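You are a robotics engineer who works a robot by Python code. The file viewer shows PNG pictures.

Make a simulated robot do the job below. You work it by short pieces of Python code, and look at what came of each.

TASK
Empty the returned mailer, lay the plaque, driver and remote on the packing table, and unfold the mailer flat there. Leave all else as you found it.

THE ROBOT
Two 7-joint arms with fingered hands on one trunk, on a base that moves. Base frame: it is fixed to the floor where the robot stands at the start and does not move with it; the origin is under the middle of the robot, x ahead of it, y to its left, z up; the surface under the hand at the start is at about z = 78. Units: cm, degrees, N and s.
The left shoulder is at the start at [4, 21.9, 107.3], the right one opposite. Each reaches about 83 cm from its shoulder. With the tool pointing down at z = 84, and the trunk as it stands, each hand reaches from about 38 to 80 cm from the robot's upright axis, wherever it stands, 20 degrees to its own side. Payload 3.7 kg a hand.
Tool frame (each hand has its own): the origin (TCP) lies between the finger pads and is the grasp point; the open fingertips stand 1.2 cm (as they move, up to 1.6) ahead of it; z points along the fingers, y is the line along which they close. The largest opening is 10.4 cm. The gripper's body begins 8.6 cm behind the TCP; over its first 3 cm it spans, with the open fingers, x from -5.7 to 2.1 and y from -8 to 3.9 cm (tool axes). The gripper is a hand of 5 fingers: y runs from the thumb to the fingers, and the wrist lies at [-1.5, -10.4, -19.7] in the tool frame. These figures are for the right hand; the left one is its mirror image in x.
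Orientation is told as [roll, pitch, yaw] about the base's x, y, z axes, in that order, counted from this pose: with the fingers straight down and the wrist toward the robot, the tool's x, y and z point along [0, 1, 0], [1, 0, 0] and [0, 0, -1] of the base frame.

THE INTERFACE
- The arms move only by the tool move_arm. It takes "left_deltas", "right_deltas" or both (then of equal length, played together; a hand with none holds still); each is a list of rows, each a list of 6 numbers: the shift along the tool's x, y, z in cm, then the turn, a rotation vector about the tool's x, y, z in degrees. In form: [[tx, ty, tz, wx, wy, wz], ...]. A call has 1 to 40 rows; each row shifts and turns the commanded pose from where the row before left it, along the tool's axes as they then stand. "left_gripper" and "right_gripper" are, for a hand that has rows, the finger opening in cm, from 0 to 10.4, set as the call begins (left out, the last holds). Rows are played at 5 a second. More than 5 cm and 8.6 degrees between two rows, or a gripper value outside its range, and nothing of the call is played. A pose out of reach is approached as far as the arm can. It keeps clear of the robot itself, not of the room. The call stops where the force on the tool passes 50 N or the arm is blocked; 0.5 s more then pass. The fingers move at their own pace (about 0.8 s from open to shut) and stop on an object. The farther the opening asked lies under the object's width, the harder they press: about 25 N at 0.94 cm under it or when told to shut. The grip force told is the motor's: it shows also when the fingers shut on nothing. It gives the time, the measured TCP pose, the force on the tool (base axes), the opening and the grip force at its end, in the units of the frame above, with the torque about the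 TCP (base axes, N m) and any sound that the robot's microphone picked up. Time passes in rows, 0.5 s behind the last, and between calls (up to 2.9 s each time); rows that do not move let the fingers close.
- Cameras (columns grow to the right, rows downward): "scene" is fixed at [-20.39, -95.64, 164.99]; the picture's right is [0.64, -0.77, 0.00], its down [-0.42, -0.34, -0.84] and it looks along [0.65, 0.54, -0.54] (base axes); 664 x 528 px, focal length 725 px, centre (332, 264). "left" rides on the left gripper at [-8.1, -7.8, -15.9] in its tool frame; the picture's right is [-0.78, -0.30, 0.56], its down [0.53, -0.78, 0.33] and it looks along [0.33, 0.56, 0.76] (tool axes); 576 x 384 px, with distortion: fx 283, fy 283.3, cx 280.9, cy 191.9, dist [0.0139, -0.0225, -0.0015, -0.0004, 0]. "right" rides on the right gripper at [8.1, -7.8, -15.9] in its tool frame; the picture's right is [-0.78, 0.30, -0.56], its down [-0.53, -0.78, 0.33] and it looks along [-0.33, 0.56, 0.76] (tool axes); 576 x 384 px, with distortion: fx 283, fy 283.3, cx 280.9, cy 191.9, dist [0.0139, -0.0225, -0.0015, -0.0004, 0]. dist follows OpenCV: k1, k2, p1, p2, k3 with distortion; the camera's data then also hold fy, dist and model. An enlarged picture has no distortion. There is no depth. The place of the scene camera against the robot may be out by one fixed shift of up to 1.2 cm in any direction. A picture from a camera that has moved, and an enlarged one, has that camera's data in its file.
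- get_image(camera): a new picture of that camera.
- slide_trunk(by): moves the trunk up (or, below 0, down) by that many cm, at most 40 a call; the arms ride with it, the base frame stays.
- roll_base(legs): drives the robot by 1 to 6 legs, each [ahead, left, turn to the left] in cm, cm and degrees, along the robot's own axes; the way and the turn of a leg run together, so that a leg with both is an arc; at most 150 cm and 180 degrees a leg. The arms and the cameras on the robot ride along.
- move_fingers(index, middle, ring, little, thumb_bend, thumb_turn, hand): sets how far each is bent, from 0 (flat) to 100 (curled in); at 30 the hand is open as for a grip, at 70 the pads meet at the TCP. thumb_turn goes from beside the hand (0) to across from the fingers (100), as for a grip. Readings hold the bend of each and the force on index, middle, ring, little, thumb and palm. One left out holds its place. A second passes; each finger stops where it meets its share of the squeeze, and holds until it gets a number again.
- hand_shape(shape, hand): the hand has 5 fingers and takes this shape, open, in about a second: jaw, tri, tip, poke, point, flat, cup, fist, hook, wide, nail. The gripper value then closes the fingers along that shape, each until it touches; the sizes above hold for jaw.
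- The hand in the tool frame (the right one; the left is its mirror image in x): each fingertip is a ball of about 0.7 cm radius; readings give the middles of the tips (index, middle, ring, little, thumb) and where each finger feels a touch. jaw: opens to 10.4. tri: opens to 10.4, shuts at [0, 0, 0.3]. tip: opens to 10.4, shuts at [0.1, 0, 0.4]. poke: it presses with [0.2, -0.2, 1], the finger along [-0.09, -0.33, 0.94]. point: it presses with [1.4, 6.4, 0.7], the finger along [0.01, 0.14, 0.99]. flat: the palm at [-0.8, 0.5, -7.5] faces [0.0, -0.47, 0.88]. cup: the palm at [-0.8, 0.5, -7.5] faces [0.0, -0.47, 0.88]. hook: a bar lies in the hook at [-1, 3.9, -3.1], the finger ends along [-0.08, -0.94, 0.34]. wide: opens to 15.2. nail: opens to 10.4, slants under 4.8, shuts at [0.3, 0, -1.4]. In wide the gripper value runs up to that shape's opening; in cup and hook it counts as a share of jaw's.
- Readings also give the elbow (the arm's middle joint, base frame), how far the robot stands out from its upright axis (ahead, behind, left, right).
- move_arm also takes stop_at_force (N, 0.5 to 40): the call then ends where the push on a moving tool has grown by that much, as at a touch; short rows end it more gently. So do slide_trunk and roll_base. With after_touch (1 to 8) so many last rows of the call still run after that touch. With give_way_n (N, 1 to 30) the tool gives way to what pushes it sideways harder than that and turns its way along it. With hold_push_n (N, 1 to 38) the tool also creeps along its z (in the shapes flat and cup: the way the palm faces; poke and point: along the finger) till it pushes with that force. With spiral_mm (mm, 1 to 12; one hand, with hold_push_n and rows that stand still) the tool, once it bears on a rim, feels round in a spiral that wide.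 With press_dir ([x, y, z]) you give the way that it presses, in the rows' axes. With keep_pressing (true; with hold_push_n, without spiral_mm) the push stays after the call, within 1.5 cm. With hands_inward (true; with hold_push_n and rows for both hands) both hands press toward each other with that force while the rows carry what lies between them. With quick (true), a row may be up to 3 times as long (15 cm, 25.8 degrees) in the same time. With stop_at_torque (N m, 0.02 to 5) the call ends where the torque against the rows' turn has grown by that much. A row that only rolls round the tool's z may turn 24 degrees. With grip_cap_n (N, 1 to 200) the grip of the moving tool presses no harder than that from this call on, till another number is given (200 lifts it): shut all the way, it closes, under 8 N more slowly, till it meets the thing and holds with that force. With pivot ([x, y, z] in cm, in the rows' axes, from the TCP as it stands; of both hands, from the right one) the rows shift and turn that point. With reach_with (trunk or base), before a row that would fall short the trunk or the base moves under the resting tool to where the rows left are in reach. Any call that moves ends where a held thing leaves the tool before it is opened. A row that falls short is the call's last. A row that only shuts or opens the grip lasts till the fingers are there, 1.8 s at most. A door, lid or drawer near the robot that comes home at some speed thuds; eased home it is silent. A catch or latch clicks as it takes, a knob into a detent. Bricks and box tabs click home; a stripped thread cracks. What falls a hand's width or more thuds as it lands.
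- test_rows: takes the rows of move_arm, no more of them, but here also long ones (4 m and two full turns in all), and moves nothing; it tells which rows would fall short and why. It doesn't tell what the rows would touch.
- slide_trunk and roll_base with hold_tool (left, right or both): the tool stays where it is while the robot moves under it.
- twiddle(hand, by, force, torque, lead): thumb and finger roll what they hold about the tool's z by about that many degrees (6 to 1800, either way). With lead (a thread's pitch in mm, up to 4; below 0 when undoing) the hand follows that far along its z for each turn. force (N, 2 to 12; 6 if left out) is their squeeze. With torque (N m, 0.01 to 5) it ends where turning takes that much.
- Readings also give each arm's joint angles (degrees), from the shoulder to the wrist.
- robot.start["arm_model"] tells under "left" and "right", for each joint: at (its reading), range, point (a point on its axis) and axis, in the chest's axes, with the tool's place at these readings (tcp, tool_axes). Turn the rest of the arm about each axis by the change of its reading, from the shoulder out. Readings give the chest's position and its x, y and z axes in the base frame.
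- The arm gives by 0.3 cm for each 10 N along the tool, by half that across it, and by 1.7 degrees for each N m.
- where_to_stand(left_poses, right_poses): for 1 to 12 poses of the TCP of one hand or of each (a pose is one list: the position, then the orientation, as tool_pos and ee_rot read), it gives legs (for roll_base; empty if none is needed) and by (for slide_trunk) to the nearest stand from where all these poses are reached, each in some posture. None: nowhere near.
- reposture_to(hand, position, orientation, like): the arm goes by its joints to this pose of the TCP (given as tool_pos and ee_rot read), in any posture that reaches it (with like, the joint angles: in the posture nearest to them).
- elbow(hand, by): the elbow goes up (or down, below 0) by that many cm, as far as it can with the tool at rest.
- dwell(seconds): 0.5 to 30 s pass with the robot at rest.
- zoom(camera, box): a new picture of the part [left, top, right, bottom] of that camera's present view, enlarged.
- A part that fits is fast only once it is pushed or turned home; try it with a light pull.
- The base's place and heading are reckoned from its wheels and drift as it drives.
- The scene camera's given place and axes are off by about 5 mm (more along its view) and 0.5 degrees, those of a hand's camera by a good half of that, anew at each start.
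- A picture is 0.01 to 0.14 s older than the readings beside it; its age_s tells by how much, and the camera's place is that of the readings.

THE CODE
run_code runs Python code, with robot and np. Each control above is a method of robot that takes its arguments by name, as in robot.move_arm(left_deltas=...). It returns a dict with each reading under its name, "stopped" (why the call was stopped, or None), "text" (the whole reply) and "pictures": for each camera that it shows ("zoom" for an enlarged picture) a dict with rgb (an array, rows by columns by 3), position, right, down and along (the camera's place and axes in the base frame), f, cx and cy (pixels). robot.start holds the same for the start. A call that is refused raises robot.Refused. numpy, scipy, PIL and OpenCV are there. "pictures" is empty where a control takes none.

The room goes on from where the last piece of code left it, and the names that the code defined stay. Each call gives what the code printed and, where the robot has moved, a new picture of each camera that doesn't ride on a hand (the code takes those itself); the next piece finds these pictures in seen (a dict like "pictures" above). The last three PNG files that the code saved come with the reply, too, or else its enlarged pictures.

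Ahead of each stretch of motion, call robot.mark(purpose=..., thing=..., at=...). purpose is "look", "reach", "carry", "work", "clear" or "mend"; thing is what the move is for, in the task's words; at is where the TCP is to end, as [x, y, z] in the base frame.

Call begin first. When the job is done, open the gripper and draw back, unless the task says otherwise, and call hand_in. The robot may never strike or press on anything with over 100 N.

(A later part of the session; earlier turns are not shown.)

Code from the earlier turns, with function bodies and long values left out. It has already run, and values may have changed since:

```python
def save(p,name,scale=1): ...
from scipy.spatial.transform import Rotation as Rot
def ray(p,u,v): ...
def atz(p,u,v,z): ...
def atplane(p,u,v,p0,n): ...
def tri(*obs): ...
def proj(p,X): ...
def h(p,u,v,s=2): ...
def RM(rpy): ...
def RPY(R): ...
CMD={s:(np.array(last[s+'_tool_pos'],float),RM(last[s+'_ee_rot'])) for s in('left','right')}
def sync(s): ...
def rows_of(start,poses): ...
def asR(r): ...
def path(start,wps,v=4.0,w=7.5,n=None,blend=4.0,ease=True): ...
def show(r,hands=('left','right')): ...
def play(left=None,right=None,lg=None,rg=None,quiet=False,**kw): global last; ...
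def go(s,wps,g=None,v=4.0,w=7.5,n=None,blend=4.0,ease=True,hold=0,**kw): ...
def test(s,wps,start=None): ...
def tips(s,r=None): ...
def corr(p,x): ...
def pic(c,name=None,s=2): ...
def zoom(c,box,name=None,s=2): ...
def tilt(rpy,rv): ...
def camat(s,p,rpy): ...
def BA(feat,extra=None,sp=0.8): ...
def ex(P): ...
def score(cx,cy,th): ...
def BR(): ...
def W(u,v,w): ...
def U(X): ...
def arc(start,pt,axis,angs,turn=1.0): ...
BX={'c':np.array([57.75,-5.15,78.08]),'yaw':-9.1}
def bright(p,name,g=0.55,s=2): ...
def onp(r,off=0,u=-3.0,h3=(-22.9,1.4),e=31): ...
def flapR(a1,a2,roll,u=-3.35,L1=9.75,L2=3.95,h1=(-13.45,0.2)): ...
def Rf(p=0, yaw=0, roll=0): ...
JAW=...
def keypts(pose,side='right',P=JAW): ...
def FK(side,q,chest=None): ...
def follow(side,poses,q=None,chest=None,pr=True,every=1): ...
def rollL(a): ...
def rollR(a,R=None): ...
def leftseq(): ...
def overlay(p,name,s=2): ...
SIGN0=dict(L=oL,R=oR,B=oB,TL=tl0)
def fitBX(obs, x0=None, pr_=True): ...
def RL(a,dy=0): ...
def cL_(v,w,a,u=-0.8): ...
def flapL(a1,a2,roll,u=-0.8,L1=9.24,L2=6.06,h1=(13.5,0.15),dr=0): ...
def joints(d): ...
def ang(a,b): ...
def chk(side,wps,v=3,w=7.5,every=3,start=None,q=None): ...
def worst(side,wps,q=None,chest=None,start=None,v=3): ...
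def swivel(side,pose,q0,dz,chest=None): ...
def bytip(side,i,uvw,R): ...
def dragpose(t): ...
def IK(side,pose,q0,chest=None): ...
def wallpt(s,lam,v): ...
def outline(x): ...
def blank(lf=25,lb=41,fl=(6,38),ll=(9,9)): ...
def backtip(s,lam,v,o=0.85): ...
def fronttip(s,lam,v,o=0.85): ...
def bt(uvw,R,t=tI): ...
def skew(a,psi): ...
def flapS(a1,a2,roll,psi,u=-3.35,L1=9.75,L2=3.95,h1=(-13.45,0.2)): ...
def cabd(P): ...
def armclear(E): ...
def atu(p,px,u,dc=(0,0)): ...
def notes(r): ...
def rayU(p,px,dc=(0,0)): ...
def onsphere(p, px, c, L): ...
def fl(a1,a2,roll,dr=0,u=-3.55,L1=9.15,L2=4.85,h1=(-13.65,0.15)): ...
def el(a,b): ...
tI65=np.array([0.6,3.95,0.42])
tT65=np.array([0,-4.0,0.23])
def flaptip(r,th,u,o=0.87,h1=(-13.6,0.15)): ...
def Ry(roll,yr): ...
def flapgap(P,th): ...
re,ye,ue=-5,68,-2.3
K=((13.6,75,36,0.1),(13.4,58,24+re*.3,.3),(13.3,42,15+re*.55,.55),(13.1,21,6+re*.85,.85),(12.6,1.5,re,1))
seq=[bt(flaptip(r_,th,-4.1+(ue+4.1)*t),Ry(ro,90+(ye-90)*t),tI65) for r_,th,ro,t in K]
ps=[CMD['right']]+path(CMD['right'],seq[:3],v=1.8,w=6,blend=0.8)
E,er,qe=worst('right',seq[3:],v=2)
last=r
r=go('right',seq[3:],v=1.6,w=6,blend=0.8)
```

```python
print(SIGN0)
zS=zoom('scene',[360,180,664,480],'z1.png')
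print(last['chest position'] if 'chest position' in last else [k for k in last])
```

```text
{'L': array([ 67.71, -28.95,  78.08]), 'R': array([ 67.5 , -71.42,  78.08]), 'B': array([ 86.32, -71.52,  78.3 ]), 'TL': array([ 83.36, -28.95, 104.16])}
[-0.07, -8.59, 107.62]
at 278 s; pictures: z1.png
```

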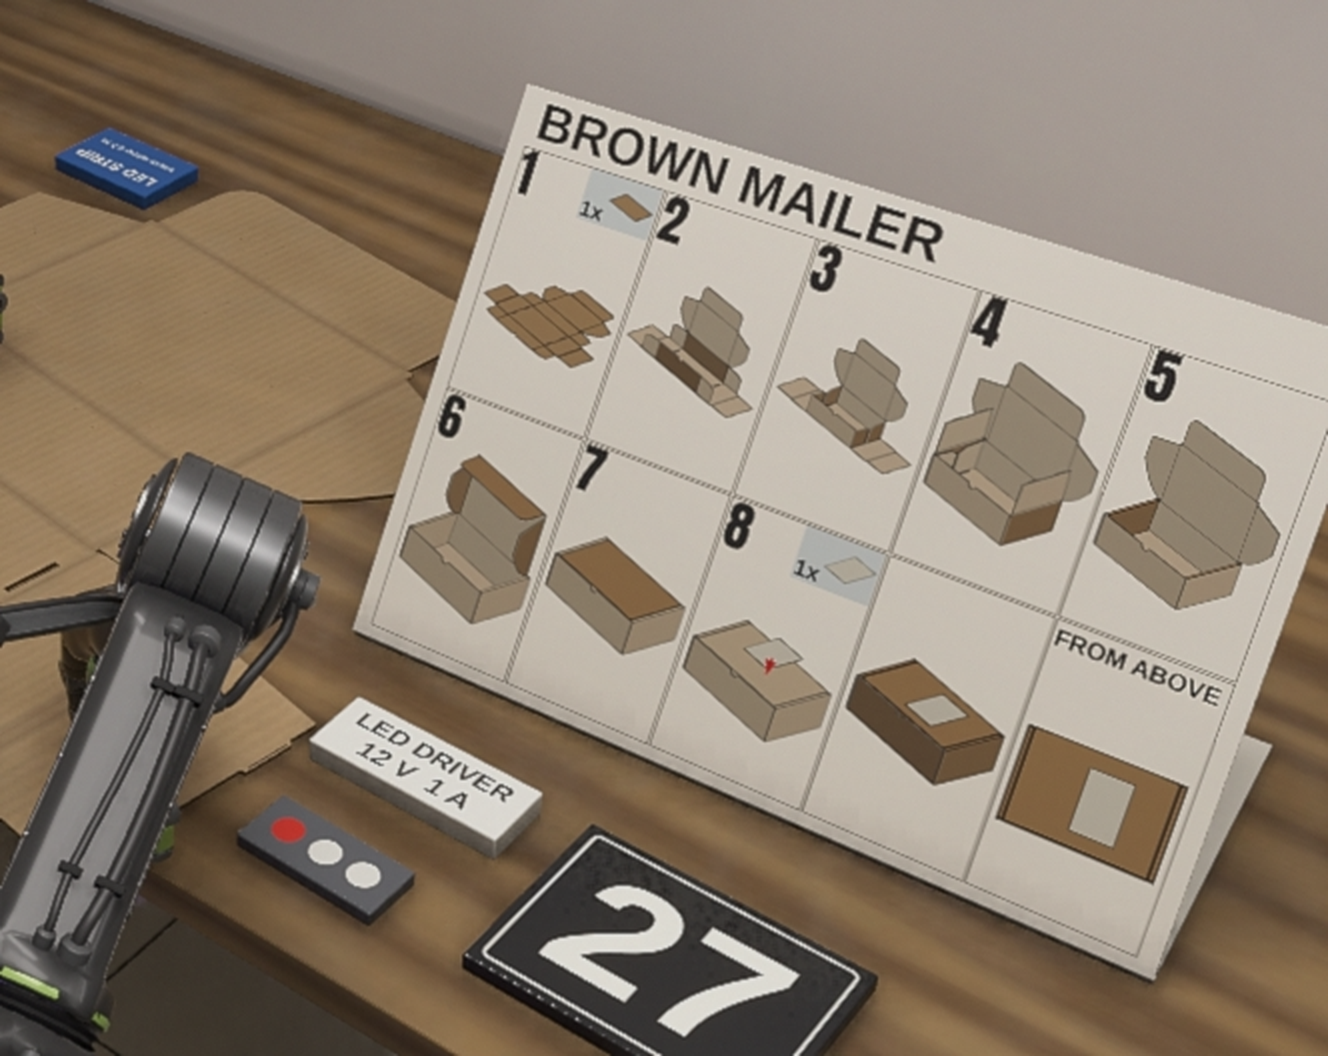

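```python
def signpose(z,pL,pR,pB=None):
    L_=atz(*h(z,*pL),78.08);R_=atz(*h(z,*pR),78.08);d=L_-R_;yw=np.degrees(np.arctan2(-d[0],d[1]))
    print('L',L_.round(2),'R',R_.round(2),'yaw',round(yw,1),'dL',(L_-SIGN0['L']).round(1),'dR',(R_-SIGN0['R']).round(1), 'dB',None if pB is None else (atz(*h(z,*pB),78.3)-SIGN0['B']).round(1));return L_,R_,yw
SL,SR,syaw=signpose(zS,(354,632),(1157,979),(1272,744))
print('plaque far',atz(*h(zS,593,827),79).round(1),atz(*h(zS,877,978),79).round(1),'driver',atz(*h(zS,359,698),79.4).round(1))
def signR(yw,a=0,tw=0,lean=31):
    Z=Rot.from_euler('z',yw,degrees=True).as_matrix();l=np.radians(lean)
    d=Z@np.array([np.sin(l),0,np.cos(l)]);n=Z@np.array([np.cos(l),0,-np.sin(l)]);ey=Z@np.array([0,1,0])
    z=-ey*np.cos(np.radians(a))+d*np.sin(np.radians(a));Rm_=np.c_[np.cross(n,z),n,z]
    return Rot.from_rotvec(d*tw,degrees=True).as_matrix()@Rm_,d,n,ey
SLh=SL+[0.2,0.5,0]
for fw in(8,11,13):
  ch=np.array(last['chest position'])+[fw,0,0]
  for s_,a_,tw in((13,0,0),(13,15,0),(15,20,0),(13,15,8)):
    Rg,d,n,ey=signR(syaw,a_,tw);G=SLh+d*s_-ey*2.2
    st=(CMD['left'][0]+[fw,0,8],CMD['left'][1])
    E,er,qe=worst('left',[(G+ey*7,Rg),(G,Rg)],chest=ch,start=st)
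    print(fw,(s_,a_,tw),G.round(1),'err',round(er,2),E[-1].round(0),qe.round(0),'minw',keypts((G,Rg),'left')[:,2].min().round(1))
```

```text
L [ 67.44 -36.49  78.08] R [ 70.7  -78.72  78.08] yaw 4.4 dL [-0.3 -7.5  0. ] dR [ 3.2 -7.3  0. ] dB [ 3.1 -5.8  0. ]
plaque far [ 62.  -54.4  79. ] [ 61.8 -69.2  79. ] driver [ 62.  -40.6  79.4]
8 (13, 0, 0) [ 74.5 -37.7  89.2] err 1.37 [ 39.  -1. 100.  62. -18.  94. -11.] [ 74. -23. -90.  18. 132. -11.  60.] minw 3.1
8 (13, 15, 0) [ 74.5 -37.7  89.2] err 1.33 [ 38.  -1.  98.  60. -19.  90.   6.] [ 69. -23. -90.  20.  68.   6. 130.] minw 2.0
8 (15, 20, 0) [ 75.5 -37.6  90.9] err 1.76 [ 38.  -1.  98.  60. -20.  91.   8.] [ 70. -23. -90.  21.  92.   8. 110.] minw 3.3
8 (13, 15, 8) [ 74.5 -37.7  89.2] err 1.13 [ 38.  -1.  96.  58. -21.  91.  -9.] [ 64. -23. -65.  27.  -2.  -9. 172.] minw 2.3
11 (13, 0, 0) [ 74.5 -37.7  89.2] err 0.0 [ 42.   1.  97.  63. -19.  93. -13.] [ 68. -19. -72.  30.  83. -13.  90.] minw 3.1
11 (13, 15, 0) [ 74.5 -37.7  89.2] err 0.0 [ 40.   0.  94.  61. -20.  89.  -1.] [ 59. -21. -61.  31.  28.  -1. 136.] minw 2.0
11 (15, 20, 0) [ 75.5 -37.6  90.9] err 0.4 [ 40.  -0.  94.  61. -20.  90.  -1.] [ 58. -23. -53.  30. -11.  -1. 172.] minw 3.3
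11 (13, 15, 8) [ 74.5 -37.7  89.2] err 0.0 [ 39.   0.  93.  59. -22.  90. -15.] [ 56. -22. -58.  38. -14. -15. 172.] minw 2.3
13 (13, 0, 0) [ 74.5 -37.7  89.2] err 0.0 [ 45.   4.  97.  63. -19.  93. -12.] [ 69. -14. -82.  42.  55. -12. 128.] minw 3.1
13 (13, 15, 0) [ 74.5 -37.7  89.2] err 0.0 [ 41.   2.  91.  61. -20.  89.  -8.] [ 54. -19. -57.  42.   8.  -8. 151.] minw 2.0
13 (15, 20, 0) [ 75.5 -37.6  90.9] err 0.0 [ 40.   0.  91.  61. -21.  89.  -5.] [ 52. -22. -48.  39.   0.  -5. 151.] minw 3.3
13 (13, 15, 8) [ 74.5 -37.7  89.2] err 0.0 [ 41.   1.  91.  59. -22.  90. -20.] [ 53. -19. -59.  47. -14. -20. 172.] minw 2.3
at 278 s; pictures: none, as the robot has not moved
```

```python
Bnow=np.array([*last['robot x, y, heading'][:2],0.]) if 'robot x, y, heading' in last else np.array([-0.07,-8.28,0])
def Zr(a): return Rot.from_euler('z',a,degrees=True).as_matrix()
def toNow(pose,B): Z=Zr(-B[2]);return (Z@(pose[0]-[B[0],B[1],0])+Bnow,Z@pose[1])
def toThen(P,B): return (np.atleast_2d(P)-Bnow)@Zr(B[2]).T+[B[0],B[1],0]
for B in((9,-7,-15),(8,-6,-20),(10,-6,-20),(8,-5,-25)):
  for s_,a_ in((14,0),(14,-15),(15,12)):
    Rg,d,n,ey=signR(syaw,a_);G=SLh+d*s_-ey*2.2
    seq=[(CMD['left'][0]+[0,0,5],CMD['left'][1]),toNow((G+ey*8,Rg),B),toNow((G,Rg),B),toNow((G+ey*4,Rg),B)]
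    P=path(CMD['left'],seq,v=3,w=7.5,blend=1.5);q=np.array(last['left_joint angles']);Q=[];er=0
    for x in P: q,e=IK('left',x,q);Q.append(q);er=max(er,e)
    Q=np.array(Q);print(B,(s_,a_),'err',round(er,2),'q2min',Q[:,1].min().round(0),'q6max',Q[:,5].max().round(0),'end',q.round(0),'elb',FK('left',q)[2][3].round(0),'pre',seq[1][0].round(0))
```

```text
(9, -7, -15) (14, 0) err 0.0 q2min 2.0 q6max -23.0 end [ 60.   9. -59.  61.  43. -24. 125.] elb [32. 17. 93.] pre [ 69. -13.  90.]
(9, -7, -15) (14, -15) err 0.0 q2min 0.0 q6max -35.0 end [ 68.   8. -62.  54.  63. -35. 103.] elb [33. 16. 97.] pre [ 69. -13.  90.]
(9, -7, -15) (15, 12) err 0.0 q2min -2.0 q6max -16.0 end [ 53.   5. -52.  61.  19. -17. 145.] elb [30. 15. 90.] pre [ 69. -13.  91.]
(8, -6, -20) (14, 0) err 0.0 q2min 4.0 q6max -26.0 end [ 55.  11. -48.  63.  40. -27. 120.] elb [30. 18. 91.] pre [70. -8. 90.]
(8, -6, -20) (14, -15) err 0.0 q2min 4.0 q6max -38.0 end [ 64.  11. -52.  57.  56. -39. 102.] elb [32. 18. 95.] pre [70. -8. 90.]
(8, -6, -20) (15, 12) err 0.0 q2min 1.0 q6max -18.0 end [ 50.   8. -44.  63.  19. -19. 140.] elb [29. 16. 89.] pre [71. -8. 91.]
(10, -6, -20) (14, 0) err 0.0 q2min 4.0 q6max -30.0 end [ 52.  12. -47.  69.  34. -30. 125.] elb [29. 18. 90.] pre [69. -8. 90.]
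(10, -6, -20) (14, -15) err 0.0 q2min 4.0 q6max -41.0 end [ 60.  12. -49.  64.  50. -42. 107.] elb [32. 19. 93.] pre [69. -8. 90.]
(10, -6, -20) (15, 12) err 0.0 q2min 1.0 q6max -21.0 end [ 48.   9. -44.  69.  14. -22. 145.] elb [28. 17. 88.] pre [69. -8. 91.]
(8, -5, -25) (14, 0) err 0.0 q2min 4.0 q6max -31.0 end [ 49.  13. -37.  68.  34. -32. 117.] elb [28. 19. 89.] pre [71. -3. 90.]
(8, -5, -25) (14, -15) err 0.0 q2min 4.0 q6max -44.0 end [ 57.  13. -38.  63.  47. -46. 101.] elb [31. 19. 92.] pre [71. -3. 90.]
(8, -5, -25) (15, 12) err 0.0 q2min 3.0 q6max -21.0 end [ 46.  10. -36.  68.  18. -23. 136.] elb [27. 18. 87.] pre [71. -2. 91.]
at 278 s; pictures: none, as the robot has not moved
```

```python
cur=CMD['right']
for pk,rp in(((52,-24,92),[0,-30,10]),((52,-26,92),[0,-45,0]),((50,-26,92),[0,-60,0]),((54,-28,92),[0,-45,-10]),((50,-22,90),[0,-40,0]),((56,-28,90),[0,-55,0])):
    seq=[(cur[0]+[1,2.5,4],cur[1]),(np.array(pk,float),RM(rp))]
    E,er,qe=worst('right',seq,v=3)
    print(pk,rp,'err',round(er,2),'miny',E[:,1].min().round(1),'end',E[-1].round(0),qe.round(0))
    for B in((9,-7,-15),(9,-6,-20)): print('     ',B,toThen([E[-1,:3],E[-1,3:6],pk],B).round(0).tolist())
```

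```text
(52, -24, 92) [0, -30, 10] err 0.0 miny -47.7 end [ 18. -37.  80.  34. -29. 104. -82.] [ 24.  13. -11. 128.  11. -82.  12.]
      (9, -7, -15) [[19.0, -40.0, 80.0], [36.0, -36.0, 104.0], [55.0, -36.0, 92.0]]
      (9, -6, -20) [[16.0, -39.0, 80.0], [34.0, -37.0, 104.0], [53.0, -39.0, 92.0]]
(52, -26, 92) [0, -45, 0] err 0.0 miny -47.7 end [ 12. -36.  77.  31. -28.  99. -62.] [ 12.  10. -13. 132.  -9. -62.  19.]
      (9, -7, -15) [[14.0, -37.0, 77.0], [34.0, -34.0, 99.0], [55.0, -38.0, 92.0]]
      (9, -6, -20) [[11.0, -36.0, 77.0], [31.0, -35.0, 99.0], [52.0, -40.0, 92.0]]
(50, -26, 92) [0, -60, 0] err 0.0 miny -47.7 end [  4. -33.  76.  28. -28.  93. -34.] [ -3.   5. -10. 132. -19. -34.  20.]
      (9, -7, -15) [[7.0, -32.0, 76.0], [31.0, -33.0, 93.0], [53.0, -37.0, 92.0]]
      (9, -6, -20) [[5.0, -31.0, 76.0], [29.0, -34.0, 93.0], [50.0, -40.0, 92.0]]
(54, -28, 92) [0, -45, -10] err 0.0 miny -47.7 end [ 14. -36.  78.  33. -26.  99. -66.] [ 16.  11. -17. 127. -23. -66.  28.]
      (9, -7, -15) [[16.0, -37.0, 78.0], [36.0, -32.0, 99.0], [56.0, -40.0, 92.0]]
      (9, -6, -20) [[13.0, -37.0, 78.0], [34.0, -34.0, 99.0], [53.0, -43.0, 92.0]]
(50, -22, 90) [0, -40, 0] err 0.0 miny -47.7 end [ 12. -36.  78.  29. -24.  98. -70.] [ 13.  11. -23. 133. -17. -70.  25.]
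      (9, -7, -15) [[14.0, -37.0, 78.0], [33.0, -29.0, 98.0], [54.0, -33.0, 90.0]]
      (9, -6, -20) [[11.0, -36.0, 78.0], [31.0, -30.0, 98.0], [51.0, -36.0, 90.0]]
(56, -28, 90) [0, -55, 0] err 0.0 miny -47.7 end [ 10. -34.  77.  34. -30.  93. -37.] [  7.   7.  -7. 121. -10. -37.  16.]
      (9, -7, -15) [[12.0, -34.0, 77.0], [36.0, -36.0, 93.0], [58.0, -41.0, 90.0]]
      (9, -6, -20) [[9.0, -34.0, 77.0], [34.0, -38.0, 93.0], [55.0, -44.0, 90.0]]
at 278 s; pictures: none, as the robot has not moved
```

```python
cur=CMD['right']
robot.mark(purpose='work',thing='mailer (press the right flap flat)',at=(cur[0]+[0,0,-0.5]).round(1).tolist())
r=play(right=[(cur[0]+[0,0,-0.3],cur[1]),(cur[0]+[0,0,-0.55],cur[1])]);notes(r)
park=(np.array([53,-28,91.]),RM([0,-42,0]))
robot.mark(purpose='clear',thing='mailer',at=park[0].tolist())
w1=(cur[0]+[1.2,1.0,2.9],cur[1]);w2=(cur[0]+[3,7,6],RM([0,-8,40]))
E,er,qe=worst('right',[w1,w2,park],v=3);print(E.round(0)[::2])
r=go('right',[w1,w2,park],v=3,blend=1.0,g=6.6);notes(r)
zs=zoom('scene',[60,180,440,480],'z1.png');pr=pic('right','r.png')
```

```text
t 278.5 stopped None
right pos [49.52, -35.62, 79.8] rot [-2.0, 4.0, 58.0] F [0.0, -1.5, 2.4] T [0.1, -0.06, -0.07] open 6.56 grip 0.1
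   bend [45.0, 44.0, 44.0, 44.0, 45.0, 99.0] ff [2.8, 0.0, 0.1, 0.0, 0.1, 0.0] elbow [19.97, -48.17, 86.66] q [32.6, 34.4, -9.5, 95.1, 62.2, -95.0, -39.3]
   TEXT ['left_touch: [[-0.99, 3.94, 1.19], [0.74, 3.55, 1.2], -, -, [-0.28, -4.29, 1.07]]', 'right_touch: [[0.9, 4.32, 1.25], -, -, -, -]', "right joints allow a turn about the tool's z of: [150.0, -150.0]", 'stops so far: 1']
   out [76.9, 39.3, 29.5, 46.7] chest [-0.08, -8.59, 107.62]
['left_still pressing with: 22', 'left_elbow: [33.27, 13.32, 95.79]', 'right_elbow: [19.97, -48.17, 86.66]']
[[ 21. -48.  87.  46. -43. 101. -96.]
 [ 22. -46.  87.  45. -41. 104. -96.]
 [ 22. -44.  85.  43. -38. 104. -90.]
 [ 19. -43.  83.  39. -37. 103. -84.]
 [ 17. -41.  81.  36. -35. 102. -77.]
 [ 14. -37.  79.  33. -32. 100. -69.]
 [ 13. -36.  78.  32. -30.  99. -63.]]
t 281.5 stopped None
right pos [53.05, -27.98, 91.18] rot [0.0, -42.3, -0.5] F [0.4, -0.3, -0.2] T [-0.01, 0.03, 0.04] open 6.54 grip 0.0
   bend [45.0, 44.0, 44.0, 44.0, 45.0, 99.0] ff [0.1, 0.0, 0.0, 0.0, 0.0, 0.0] elbow [12.81, -37.13, 77.89] q [12.8, 12.6, -9.4, 130.0, -4.5, -63.1, 17.3]
   TEXT ['left_touch: [[-0.98, 3.86, 1.29], [0.88, 3.58, 1.26], -, -, [-0.23, -4.4, 1.08]]', "right joints allow a turn about the tool's z of: [30.0, -290.0]", 'stops so far: 1']
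   out [76.9, 39.3, 29.5, 34.5] chest [-0.18, -8.54, 107.71]
['left_still pressing with: 22', 'left_elbow: [33.4, 13.45, 95.7]', 'right_elbow: [12.81, -37.13, 77.89]']
at 282 s; pictures: scene, z1.png, r.png
```

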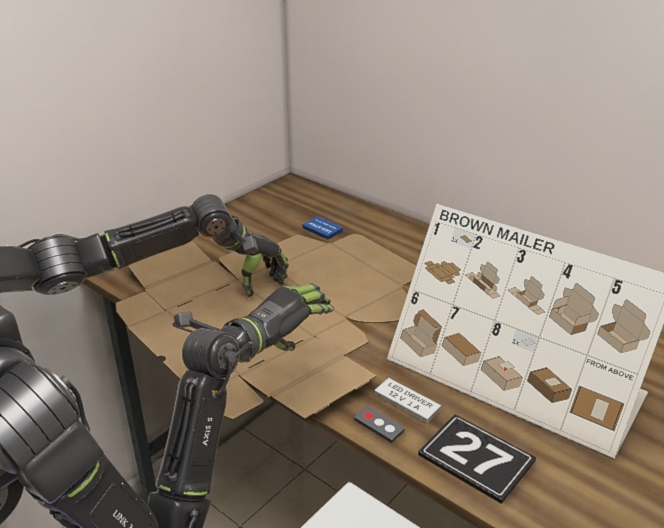

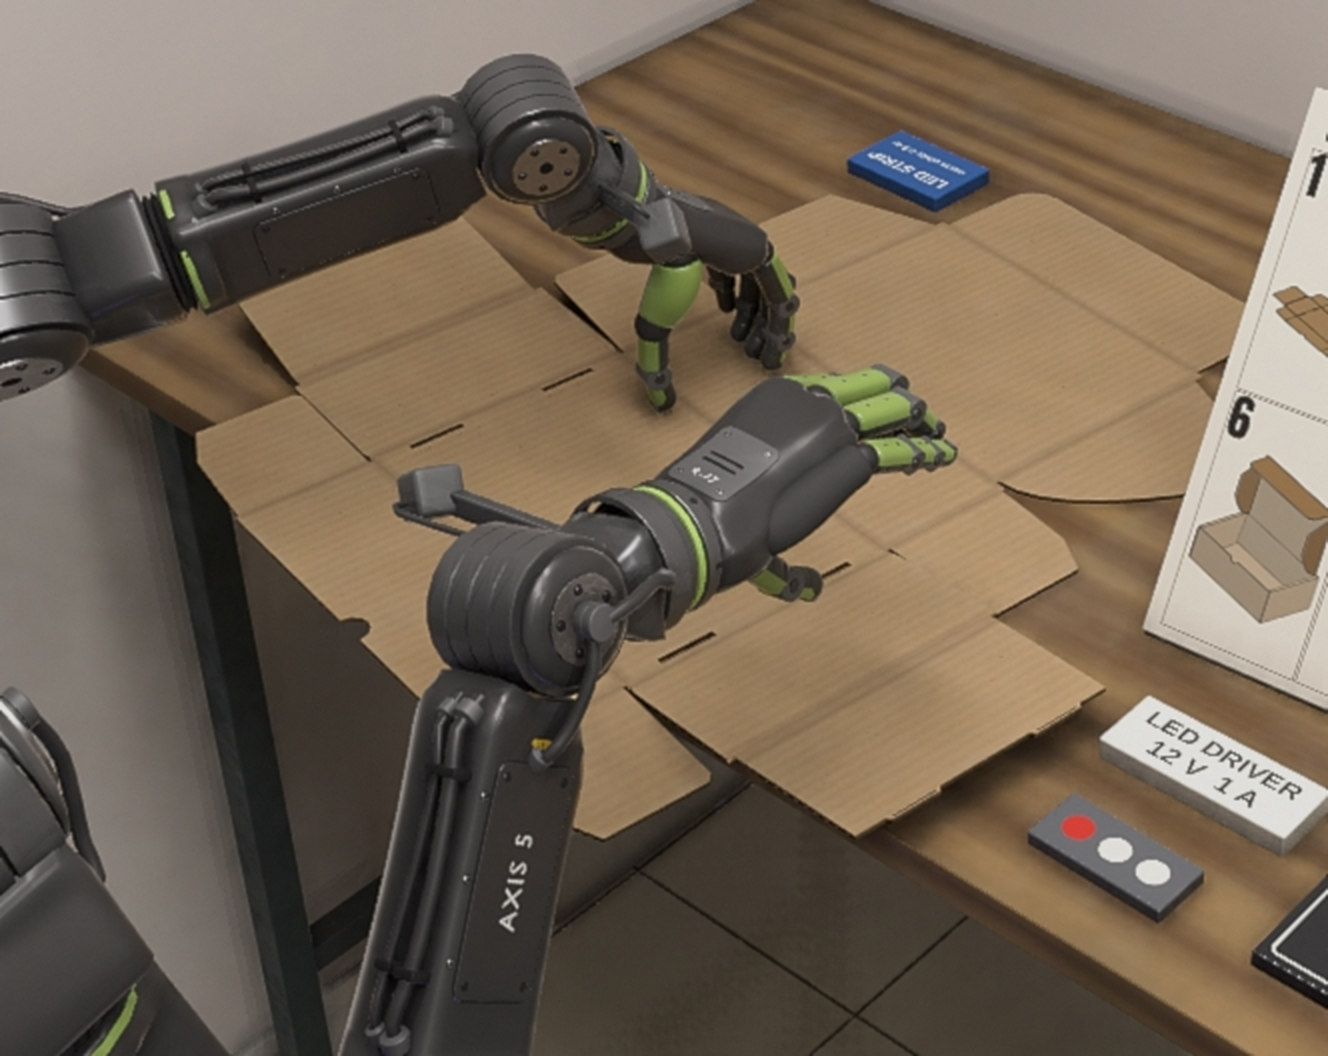

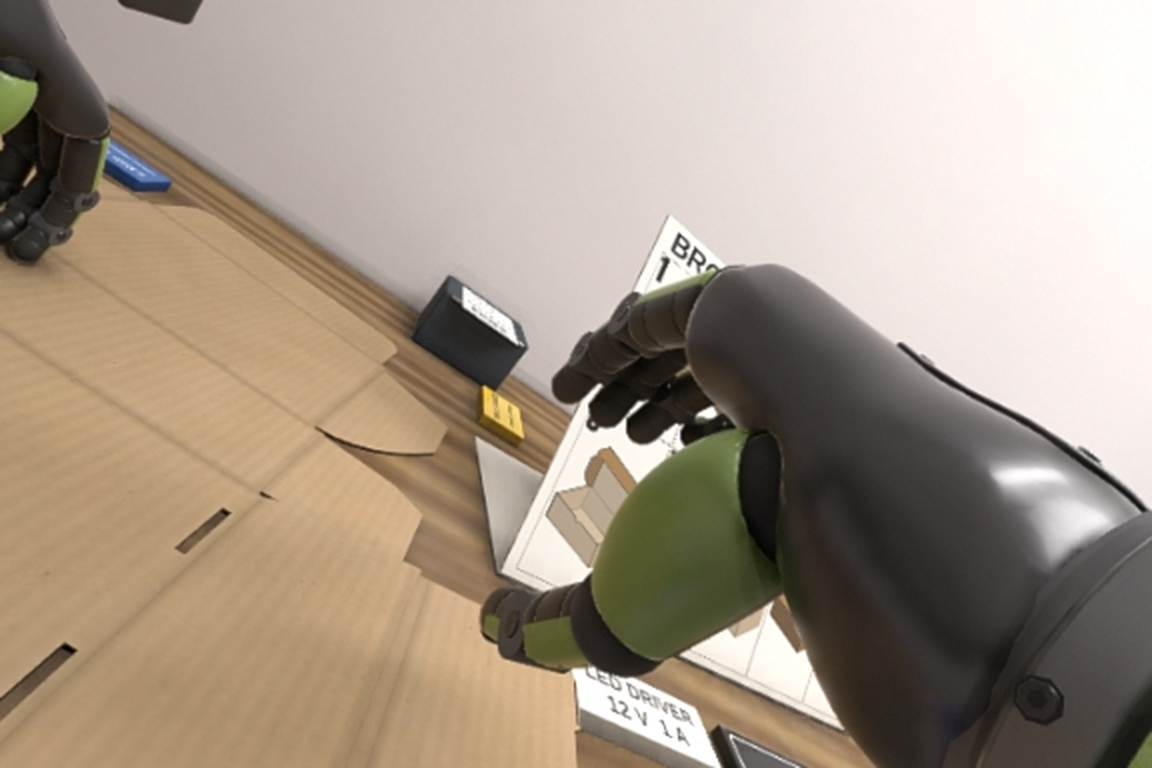

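```python
zr=zoom('right',[170,170,290,310],'z2.png')
for nm,px,z_ in(('dust far',(447,427),78.37),('dust near',(434,454),78.37),('ear',(421,516),78.37),('foot back-left',(474,436),78.3),('foot front-left',(497,573),78.1),('yellow near',(481,423),78.08),('yellow near R',(519,446),78.08)):
    print(nm,atz(*h(pr,*px),z_).round(2))
print('R flap: h2 near',atu(zs,(730,762),-8.8,(.2,.5)),'tip near',atu(zs,(857,835),-8.3,(.2,.5)),'h2 far',atu(zs,(996,615),8.8,(.2,.5)),'tip far',atu(zs,(1104,688),8.3,(.2,.5)))
print('L flap: h2 near',atu(zs,(296,387),-8.8,(.2,.5)),'h2 far',atu(zs,(540,289),8.8,(.2,.5)))
OV=blank(88,90,fl=(6,6),ll=(7,7));BX['c'][:2]=(57.4,-7.14);overlay(zs,'c.png');BX['c'][:2]=(57.6,-6.65)
```

```text
dust far [ 84.26 -31.45  78.37]
dust near [ 77.99 -30.4   78.37]
ear [ 68.98 -29.88  78.37]
foot back-left [ 86.   -34.49  78.3 ]
foot front-left [ 67.59 -36.03  78.1 ]
yellow near [ 90.72 -35.64  78.08]
yellow near R [ 90.88 -40.58  78.08]
R flap: h2 near [ -8.8  -22.07   1.25] tip near [ -8.3  -31.48   2.92] h2 far [  8.8  -22.08   1.17] tip far [  8.3  -30.88   2.13]
L flap: h2 near [-8.8  22.03  1.02] h2 far [ 8.8  22.25  0.75]
at 282 s; pictures: z2.png, c.png
```

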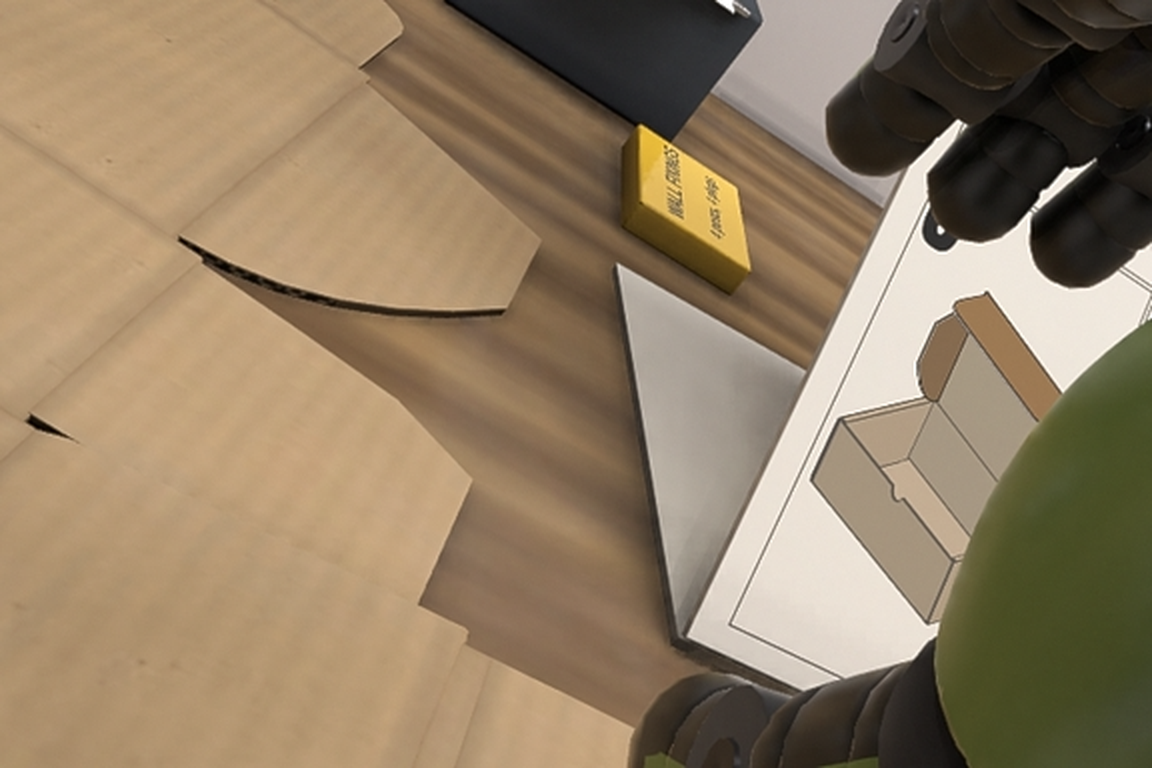

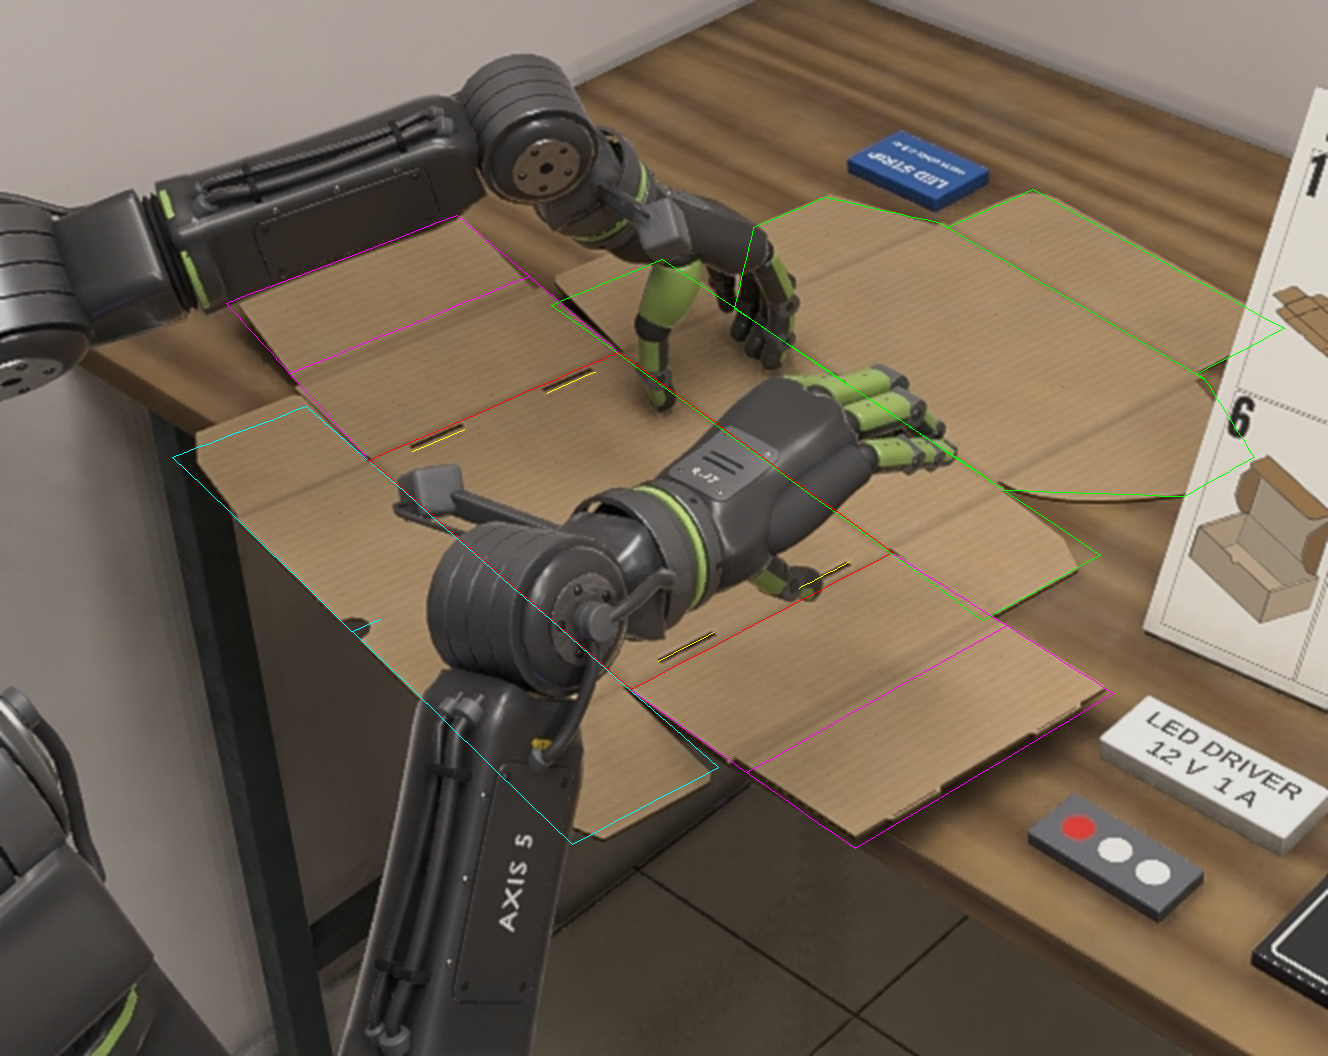

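```python
SLh=np.array([67.6,-36.0,78.08]);syaw=4.5
B=(9,-6,-20)
Rg,d,n,ey=signR(syaw,-10);G=SLh+d*14-ey*2.2+n*0.2
sync('left');cur=CMD['left']
preN=toNow((G+ey*8.5+[0,0,1.5],Rg),B)
seq=[(cur[0]+[0,0,5],cur[1]),preN]
P=path(cur,seq,v=3,w=7.5,blend=2);J5=JAW.copy();J5[:5,1]*=0.65
print(len(P),[round(keypts(x,'left',J5)[:,2].min(),1) for x in P])
test('left',seq)
robot.mark(purpose='mend',thing='guide sign (slide it back)',at=G.round(1).tolist())
r=play(left=P,lg=5.5);notes(r);sync('left')
print(preN[0].round(1),RPY(preN[1]).round(1))
pl=pic('left','l.png')
```

```text
17 [np.float64(2.0), np.float64(4.6), np.float64(6.1), np.float64(6.5), np.float64(6.8), np.float64(6.9), np.float64(7.1), np.float64(7.2), np.float64(7.4), np.float64(7.5), np.float64(7.7), np.float64(7.7), np.float64(7.4), np.float64(7.0), np.float64(6.6), np.float64(6.3), np.float64(6.2)]
every row is in reach
left fingertips at the last pose, as now bent (base frame): [[72.5, -6.5, 88.6], [71.6, -6.5, 87.2], [70.6, -6.3, 85.8], [69.6, -5.2, 84.6], [66.3, -9.1, 91.8]]
t 282.6 stopped stopped in row 4 (left hand): the held thing left the tool; the commanded pose is now the measured one
left pos [69.8, -2.34, 81.54] rot [-0.4, -0.3, -9.7] F [-1.4, -0.6, 1.2] T [0.03, 0.03, 0.01] open 5.48 grip 0.0
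   bend [49.0, 49.0, 48.0, 49.0, 49.0, 100.0] ff [0.1, 0.0, 0.1, 0.0, 0.1, 0.0] elbow [33.58, 14.21, 95.95] q [65.7, 3.3, -42.2, 49.3, 28.3, -67.9, 20.4]
   TEXT ["left joints allow a turn about the tool's z of: [40.0, -50.0]", 'stops so far: 1', 'stopped in row 4 (left hand): the held thing left the tool; the commanded pose is now the measured one']
   out [76.8, 39.1, 30.1, 34.5] chest [0.21, -8.42, 107.71]
['left_elbow: [33.58, 14.21, 95.95]', 'right_elbow: [12.81, -37.13, 77.89]', 'stopped in row 4 (left hand): the held thing left the tool; the commanded pose is now the measured one']
[69.4 -7.6 91.5] [-80.   31.   24.5]
at 283 s; pictures: scene, l.png
```

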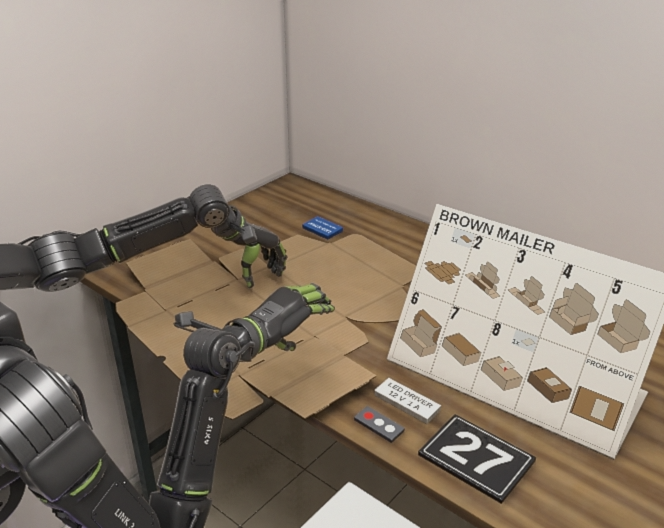

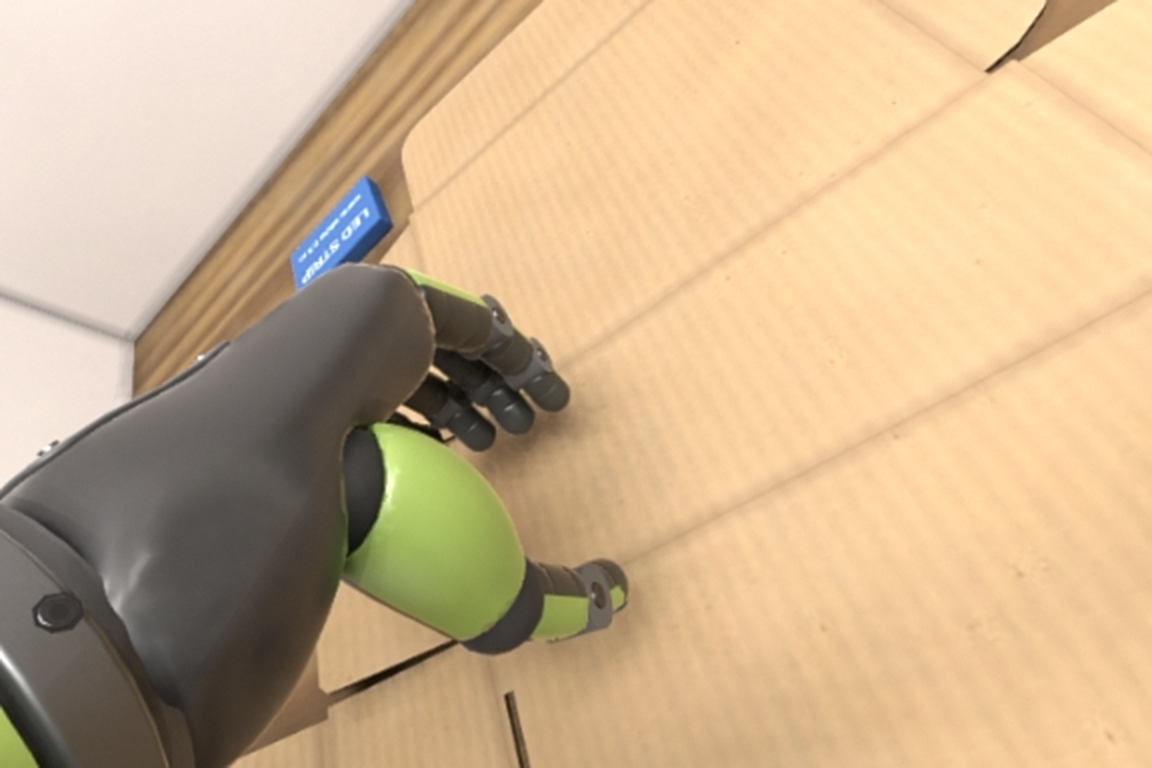

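```python
cur=CMD['left']
seq=[(cur[0]+[0,0,3],cur[1]),preN]
r=go('left',seq,v=3,blend=2);notes(r)
if not r['stopped']:
    r=robot.roll_base(legs=[[8.6,3.8,-20]]);last=r;sync('left');sync('right');print(r['text'])
pl=pic('left','l.png');zs=zoom('scene',[100,150,520,483],'z1.png')
```

```text
t 286.2 stopped None
left pos [69.33, -7.45, 91.36] rot [-80.0, 31.0, 24.5] F [0.3, -0.6, -0.1] T [0.03, 0.03, 0.01] open 5.53 grip 0.1
   bend [49.0, 49.0, 48.0, 49.0, 49.0, 100.0] ff [0.0, 0.1, 0.0, 0.0, 0.0, 0.0] elbow [28.67, 19.32, 88.85] q [49.5, 12.2, -31.2, 74.5, 43.5, -48.8, 100.8]
   TEXT ["left joints allow a turn about the tool's z of: [100.0, -70.0]", 'stops so far: 1']
   out [73.8, 39.1, 34.9, 34.5] chest [0.18, -8.59, 107.82]
['left_elbow: [28.67, 19.32, 88.85]', 'right_elbow: [12.81, -37.13, 77.89]']
t: 287.7
left_tool_pos: [74.27, -28.51, 91.49]
left_ee_rot: [-79.8, 30.7, 4.7]
left_force: [0.5, 0.4, 0.1]
left_ft_torque: [-0.02, 0.0, 0.0]
left_opening: 5.53
left_grip_force: 0.0
left_shape: jaw
left_bend: [49.0, 49.0, 48.0, 49.0, 49.0, 100.0]
left_finger forces: [0.1, 0.1, 0.1, 0.0, 0.0, 0.0]
left_fingertips: [[-0.61, 3.51, 0.41], [1.12, 3.39, 0.32], [2.78, 3.57, -0.1], [4.31, 3.68, -1.2], [0.01, -3.54, 0.36]]
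left_joint angles: [49.4, 12.2, -31.2, 74.8, 43.4, -48.9, 100.8]
left_elbow: [45.34, 9.97, 89.02]
right_tool_pos: [52.08, -42.49, 91.12]
right_ee_rot: [-0.1, -42.2, -19.9]
right_force: [-0.1, -0.5, 0.3]
right_ft_torque: [0.0, 0.01, 0.01]
right_opening: 6.54
right_grip_force: 0.0
right_shape: jaw
right_bend: [45.0, 44.0, 44.0, 44.0, 45.0, 99.0]
right_finger forces: [0.0, 0.0, 0.0, 0.0, 0.1, 0.0]
right_fingertips: [[0.62, 3.96, 0.43], [-1.16, 4.03, 0.45], [-2.64, 4.1, 0.06], [-4.2, 4.3, -1.23], [0.01, -4.08, 0.35]]
right_joint angles: [12.7, 12.7, -9.3, 130.3, -4.4, -63.3, 17.2]
right_elbow: [11.14, -37.43, 77.78]
trunk travel left (down, up): [-31.5, 15.7]
robot x, y, heading: [9.03, -5.86, -19.7]
stands out: [73.6, 39.2, 34.9, 34.5]
chest position: [8.8, -6.32, 107.73]
chest axes: [[0.9422, -0.3351, -0.0006], [0.3351, 0.9422, 0.0005], [0.0004, -0.0007, 1.0]]
stops so far: 1
at 288 s; pictures: scene, l.png, z1.png
```

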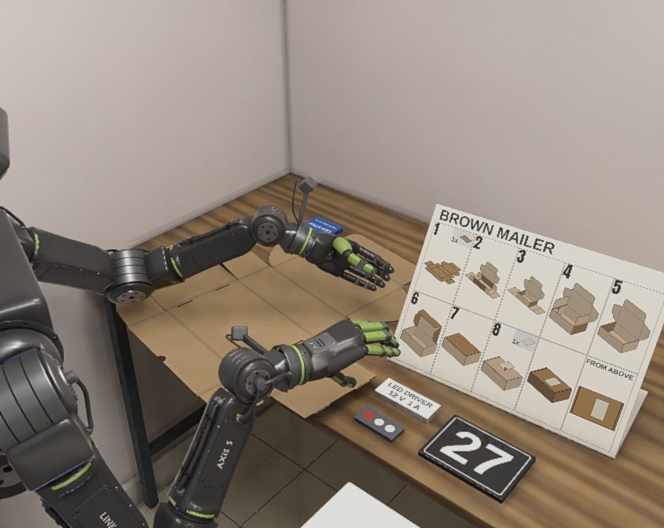

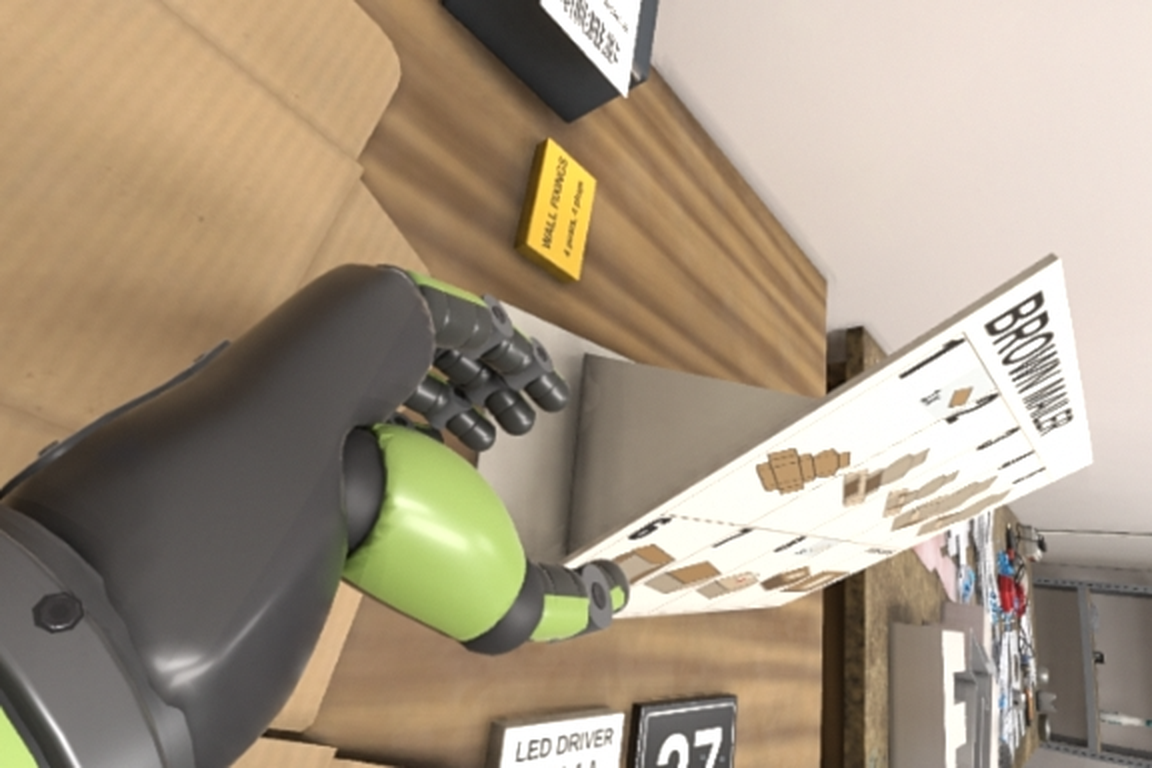

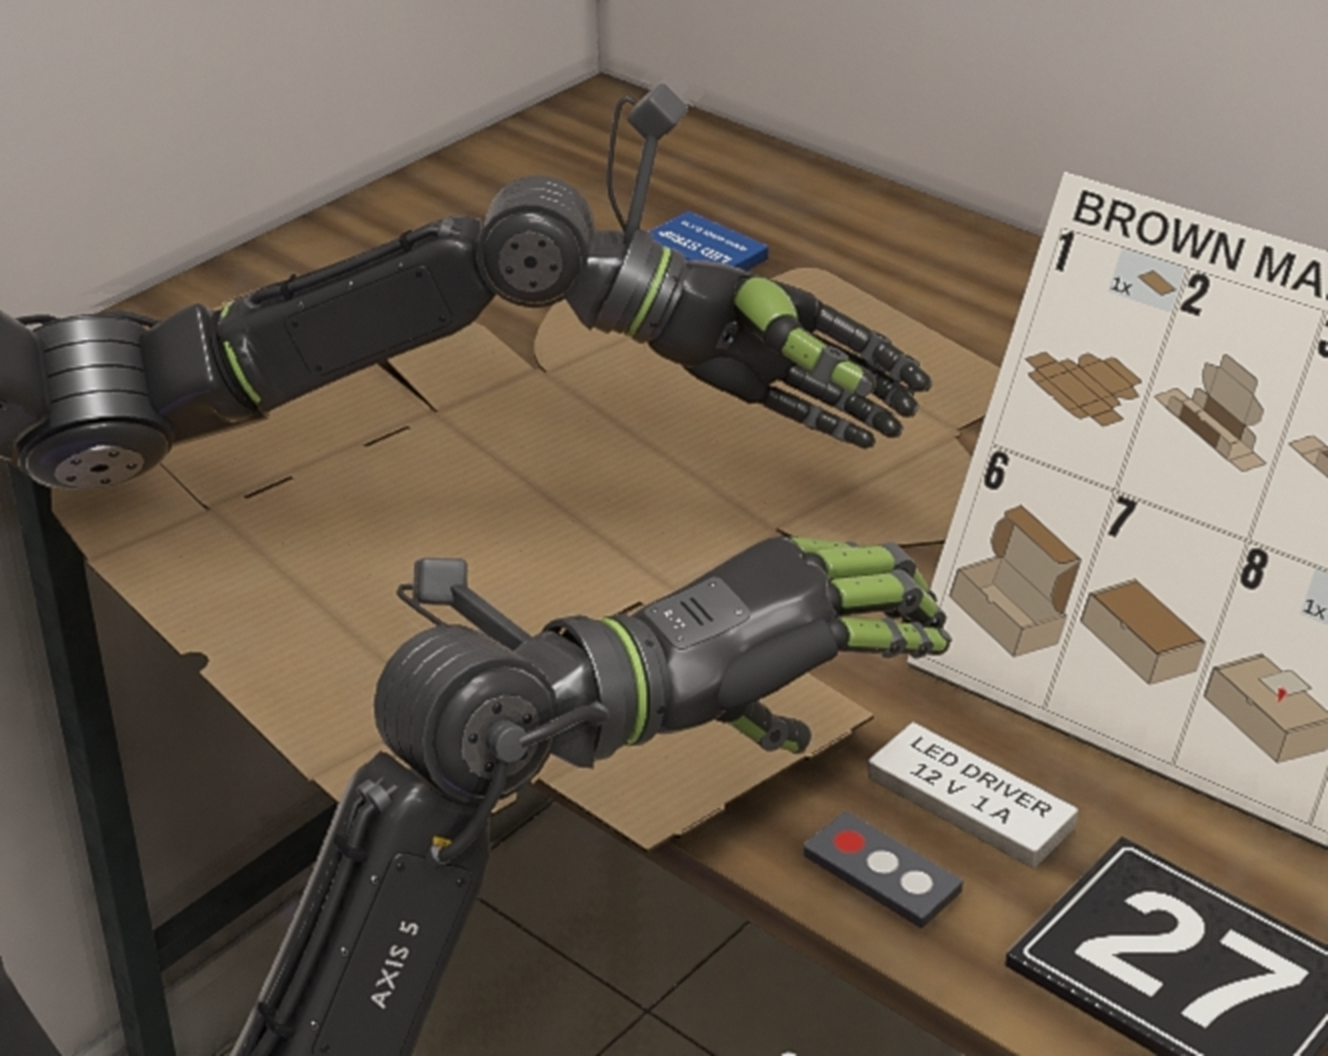

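```python
zl=zoom('left',[240,100,576,324],'z2.png')
print('yellow corner',atz(*h(pl,515,247),78.08).round(2))
print('top-left',atz(*h(pl,1060,259),104.16).round(2),'top-right',atz(*h(pl,1093,462),104.16).round(2))
print('tri top-left',tri(h(pl,1060,259),h(zs,1066,171)))
print('driver far corner',atz(*h(pl,625,712),79.38).round(2),atz(*h(pl,503,727),79.38).round(2))
for px in((1060,259),(830,399),(660,505),(580,556)):
    print('edge',atplane(*h(pl,*px),SLh,ey).round(2),'n off',((atplane(*h(pl,*px),SLh,ey)-SLh)@n).round(2))
# scene view of the left finger tips against their readings
pL=np.array(last['left_tool_pos']);RL_=RM(last['left_ee_rot'])
print([ (proj(zs,(pL+RL_@np.array(t))[None])[0]*2).round(0) for t in last['left_fingertips']])
```

```text
yellow corner [ 90.61 -34.96  78.08]
top-left [ 96.22 -61.61 104.16] top-right [  96.62 -127.86  104.16]
tri top-left (array([ 82.47, -35.51, 104.51]), [0.01, 0.01])
driver far corner [ 62.44 -50.62  79.38] [ 62.47 -39.39  79.38]
edge [ 82.12 -34.86 104.51] n off -1.13
edge [ 78.44 -35.15  97.86] n off -0.87
edge [ 74.41 -35.46  90.86] n off -0.73
edge [ 71.89 -35.66  86.57] n off -0.69
[array([910., 376.]), array([896., 400.]), array([880., 421.]), array([855., 434.]), array([854., 379.])]
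at 288 s; pictures: z2.png
```

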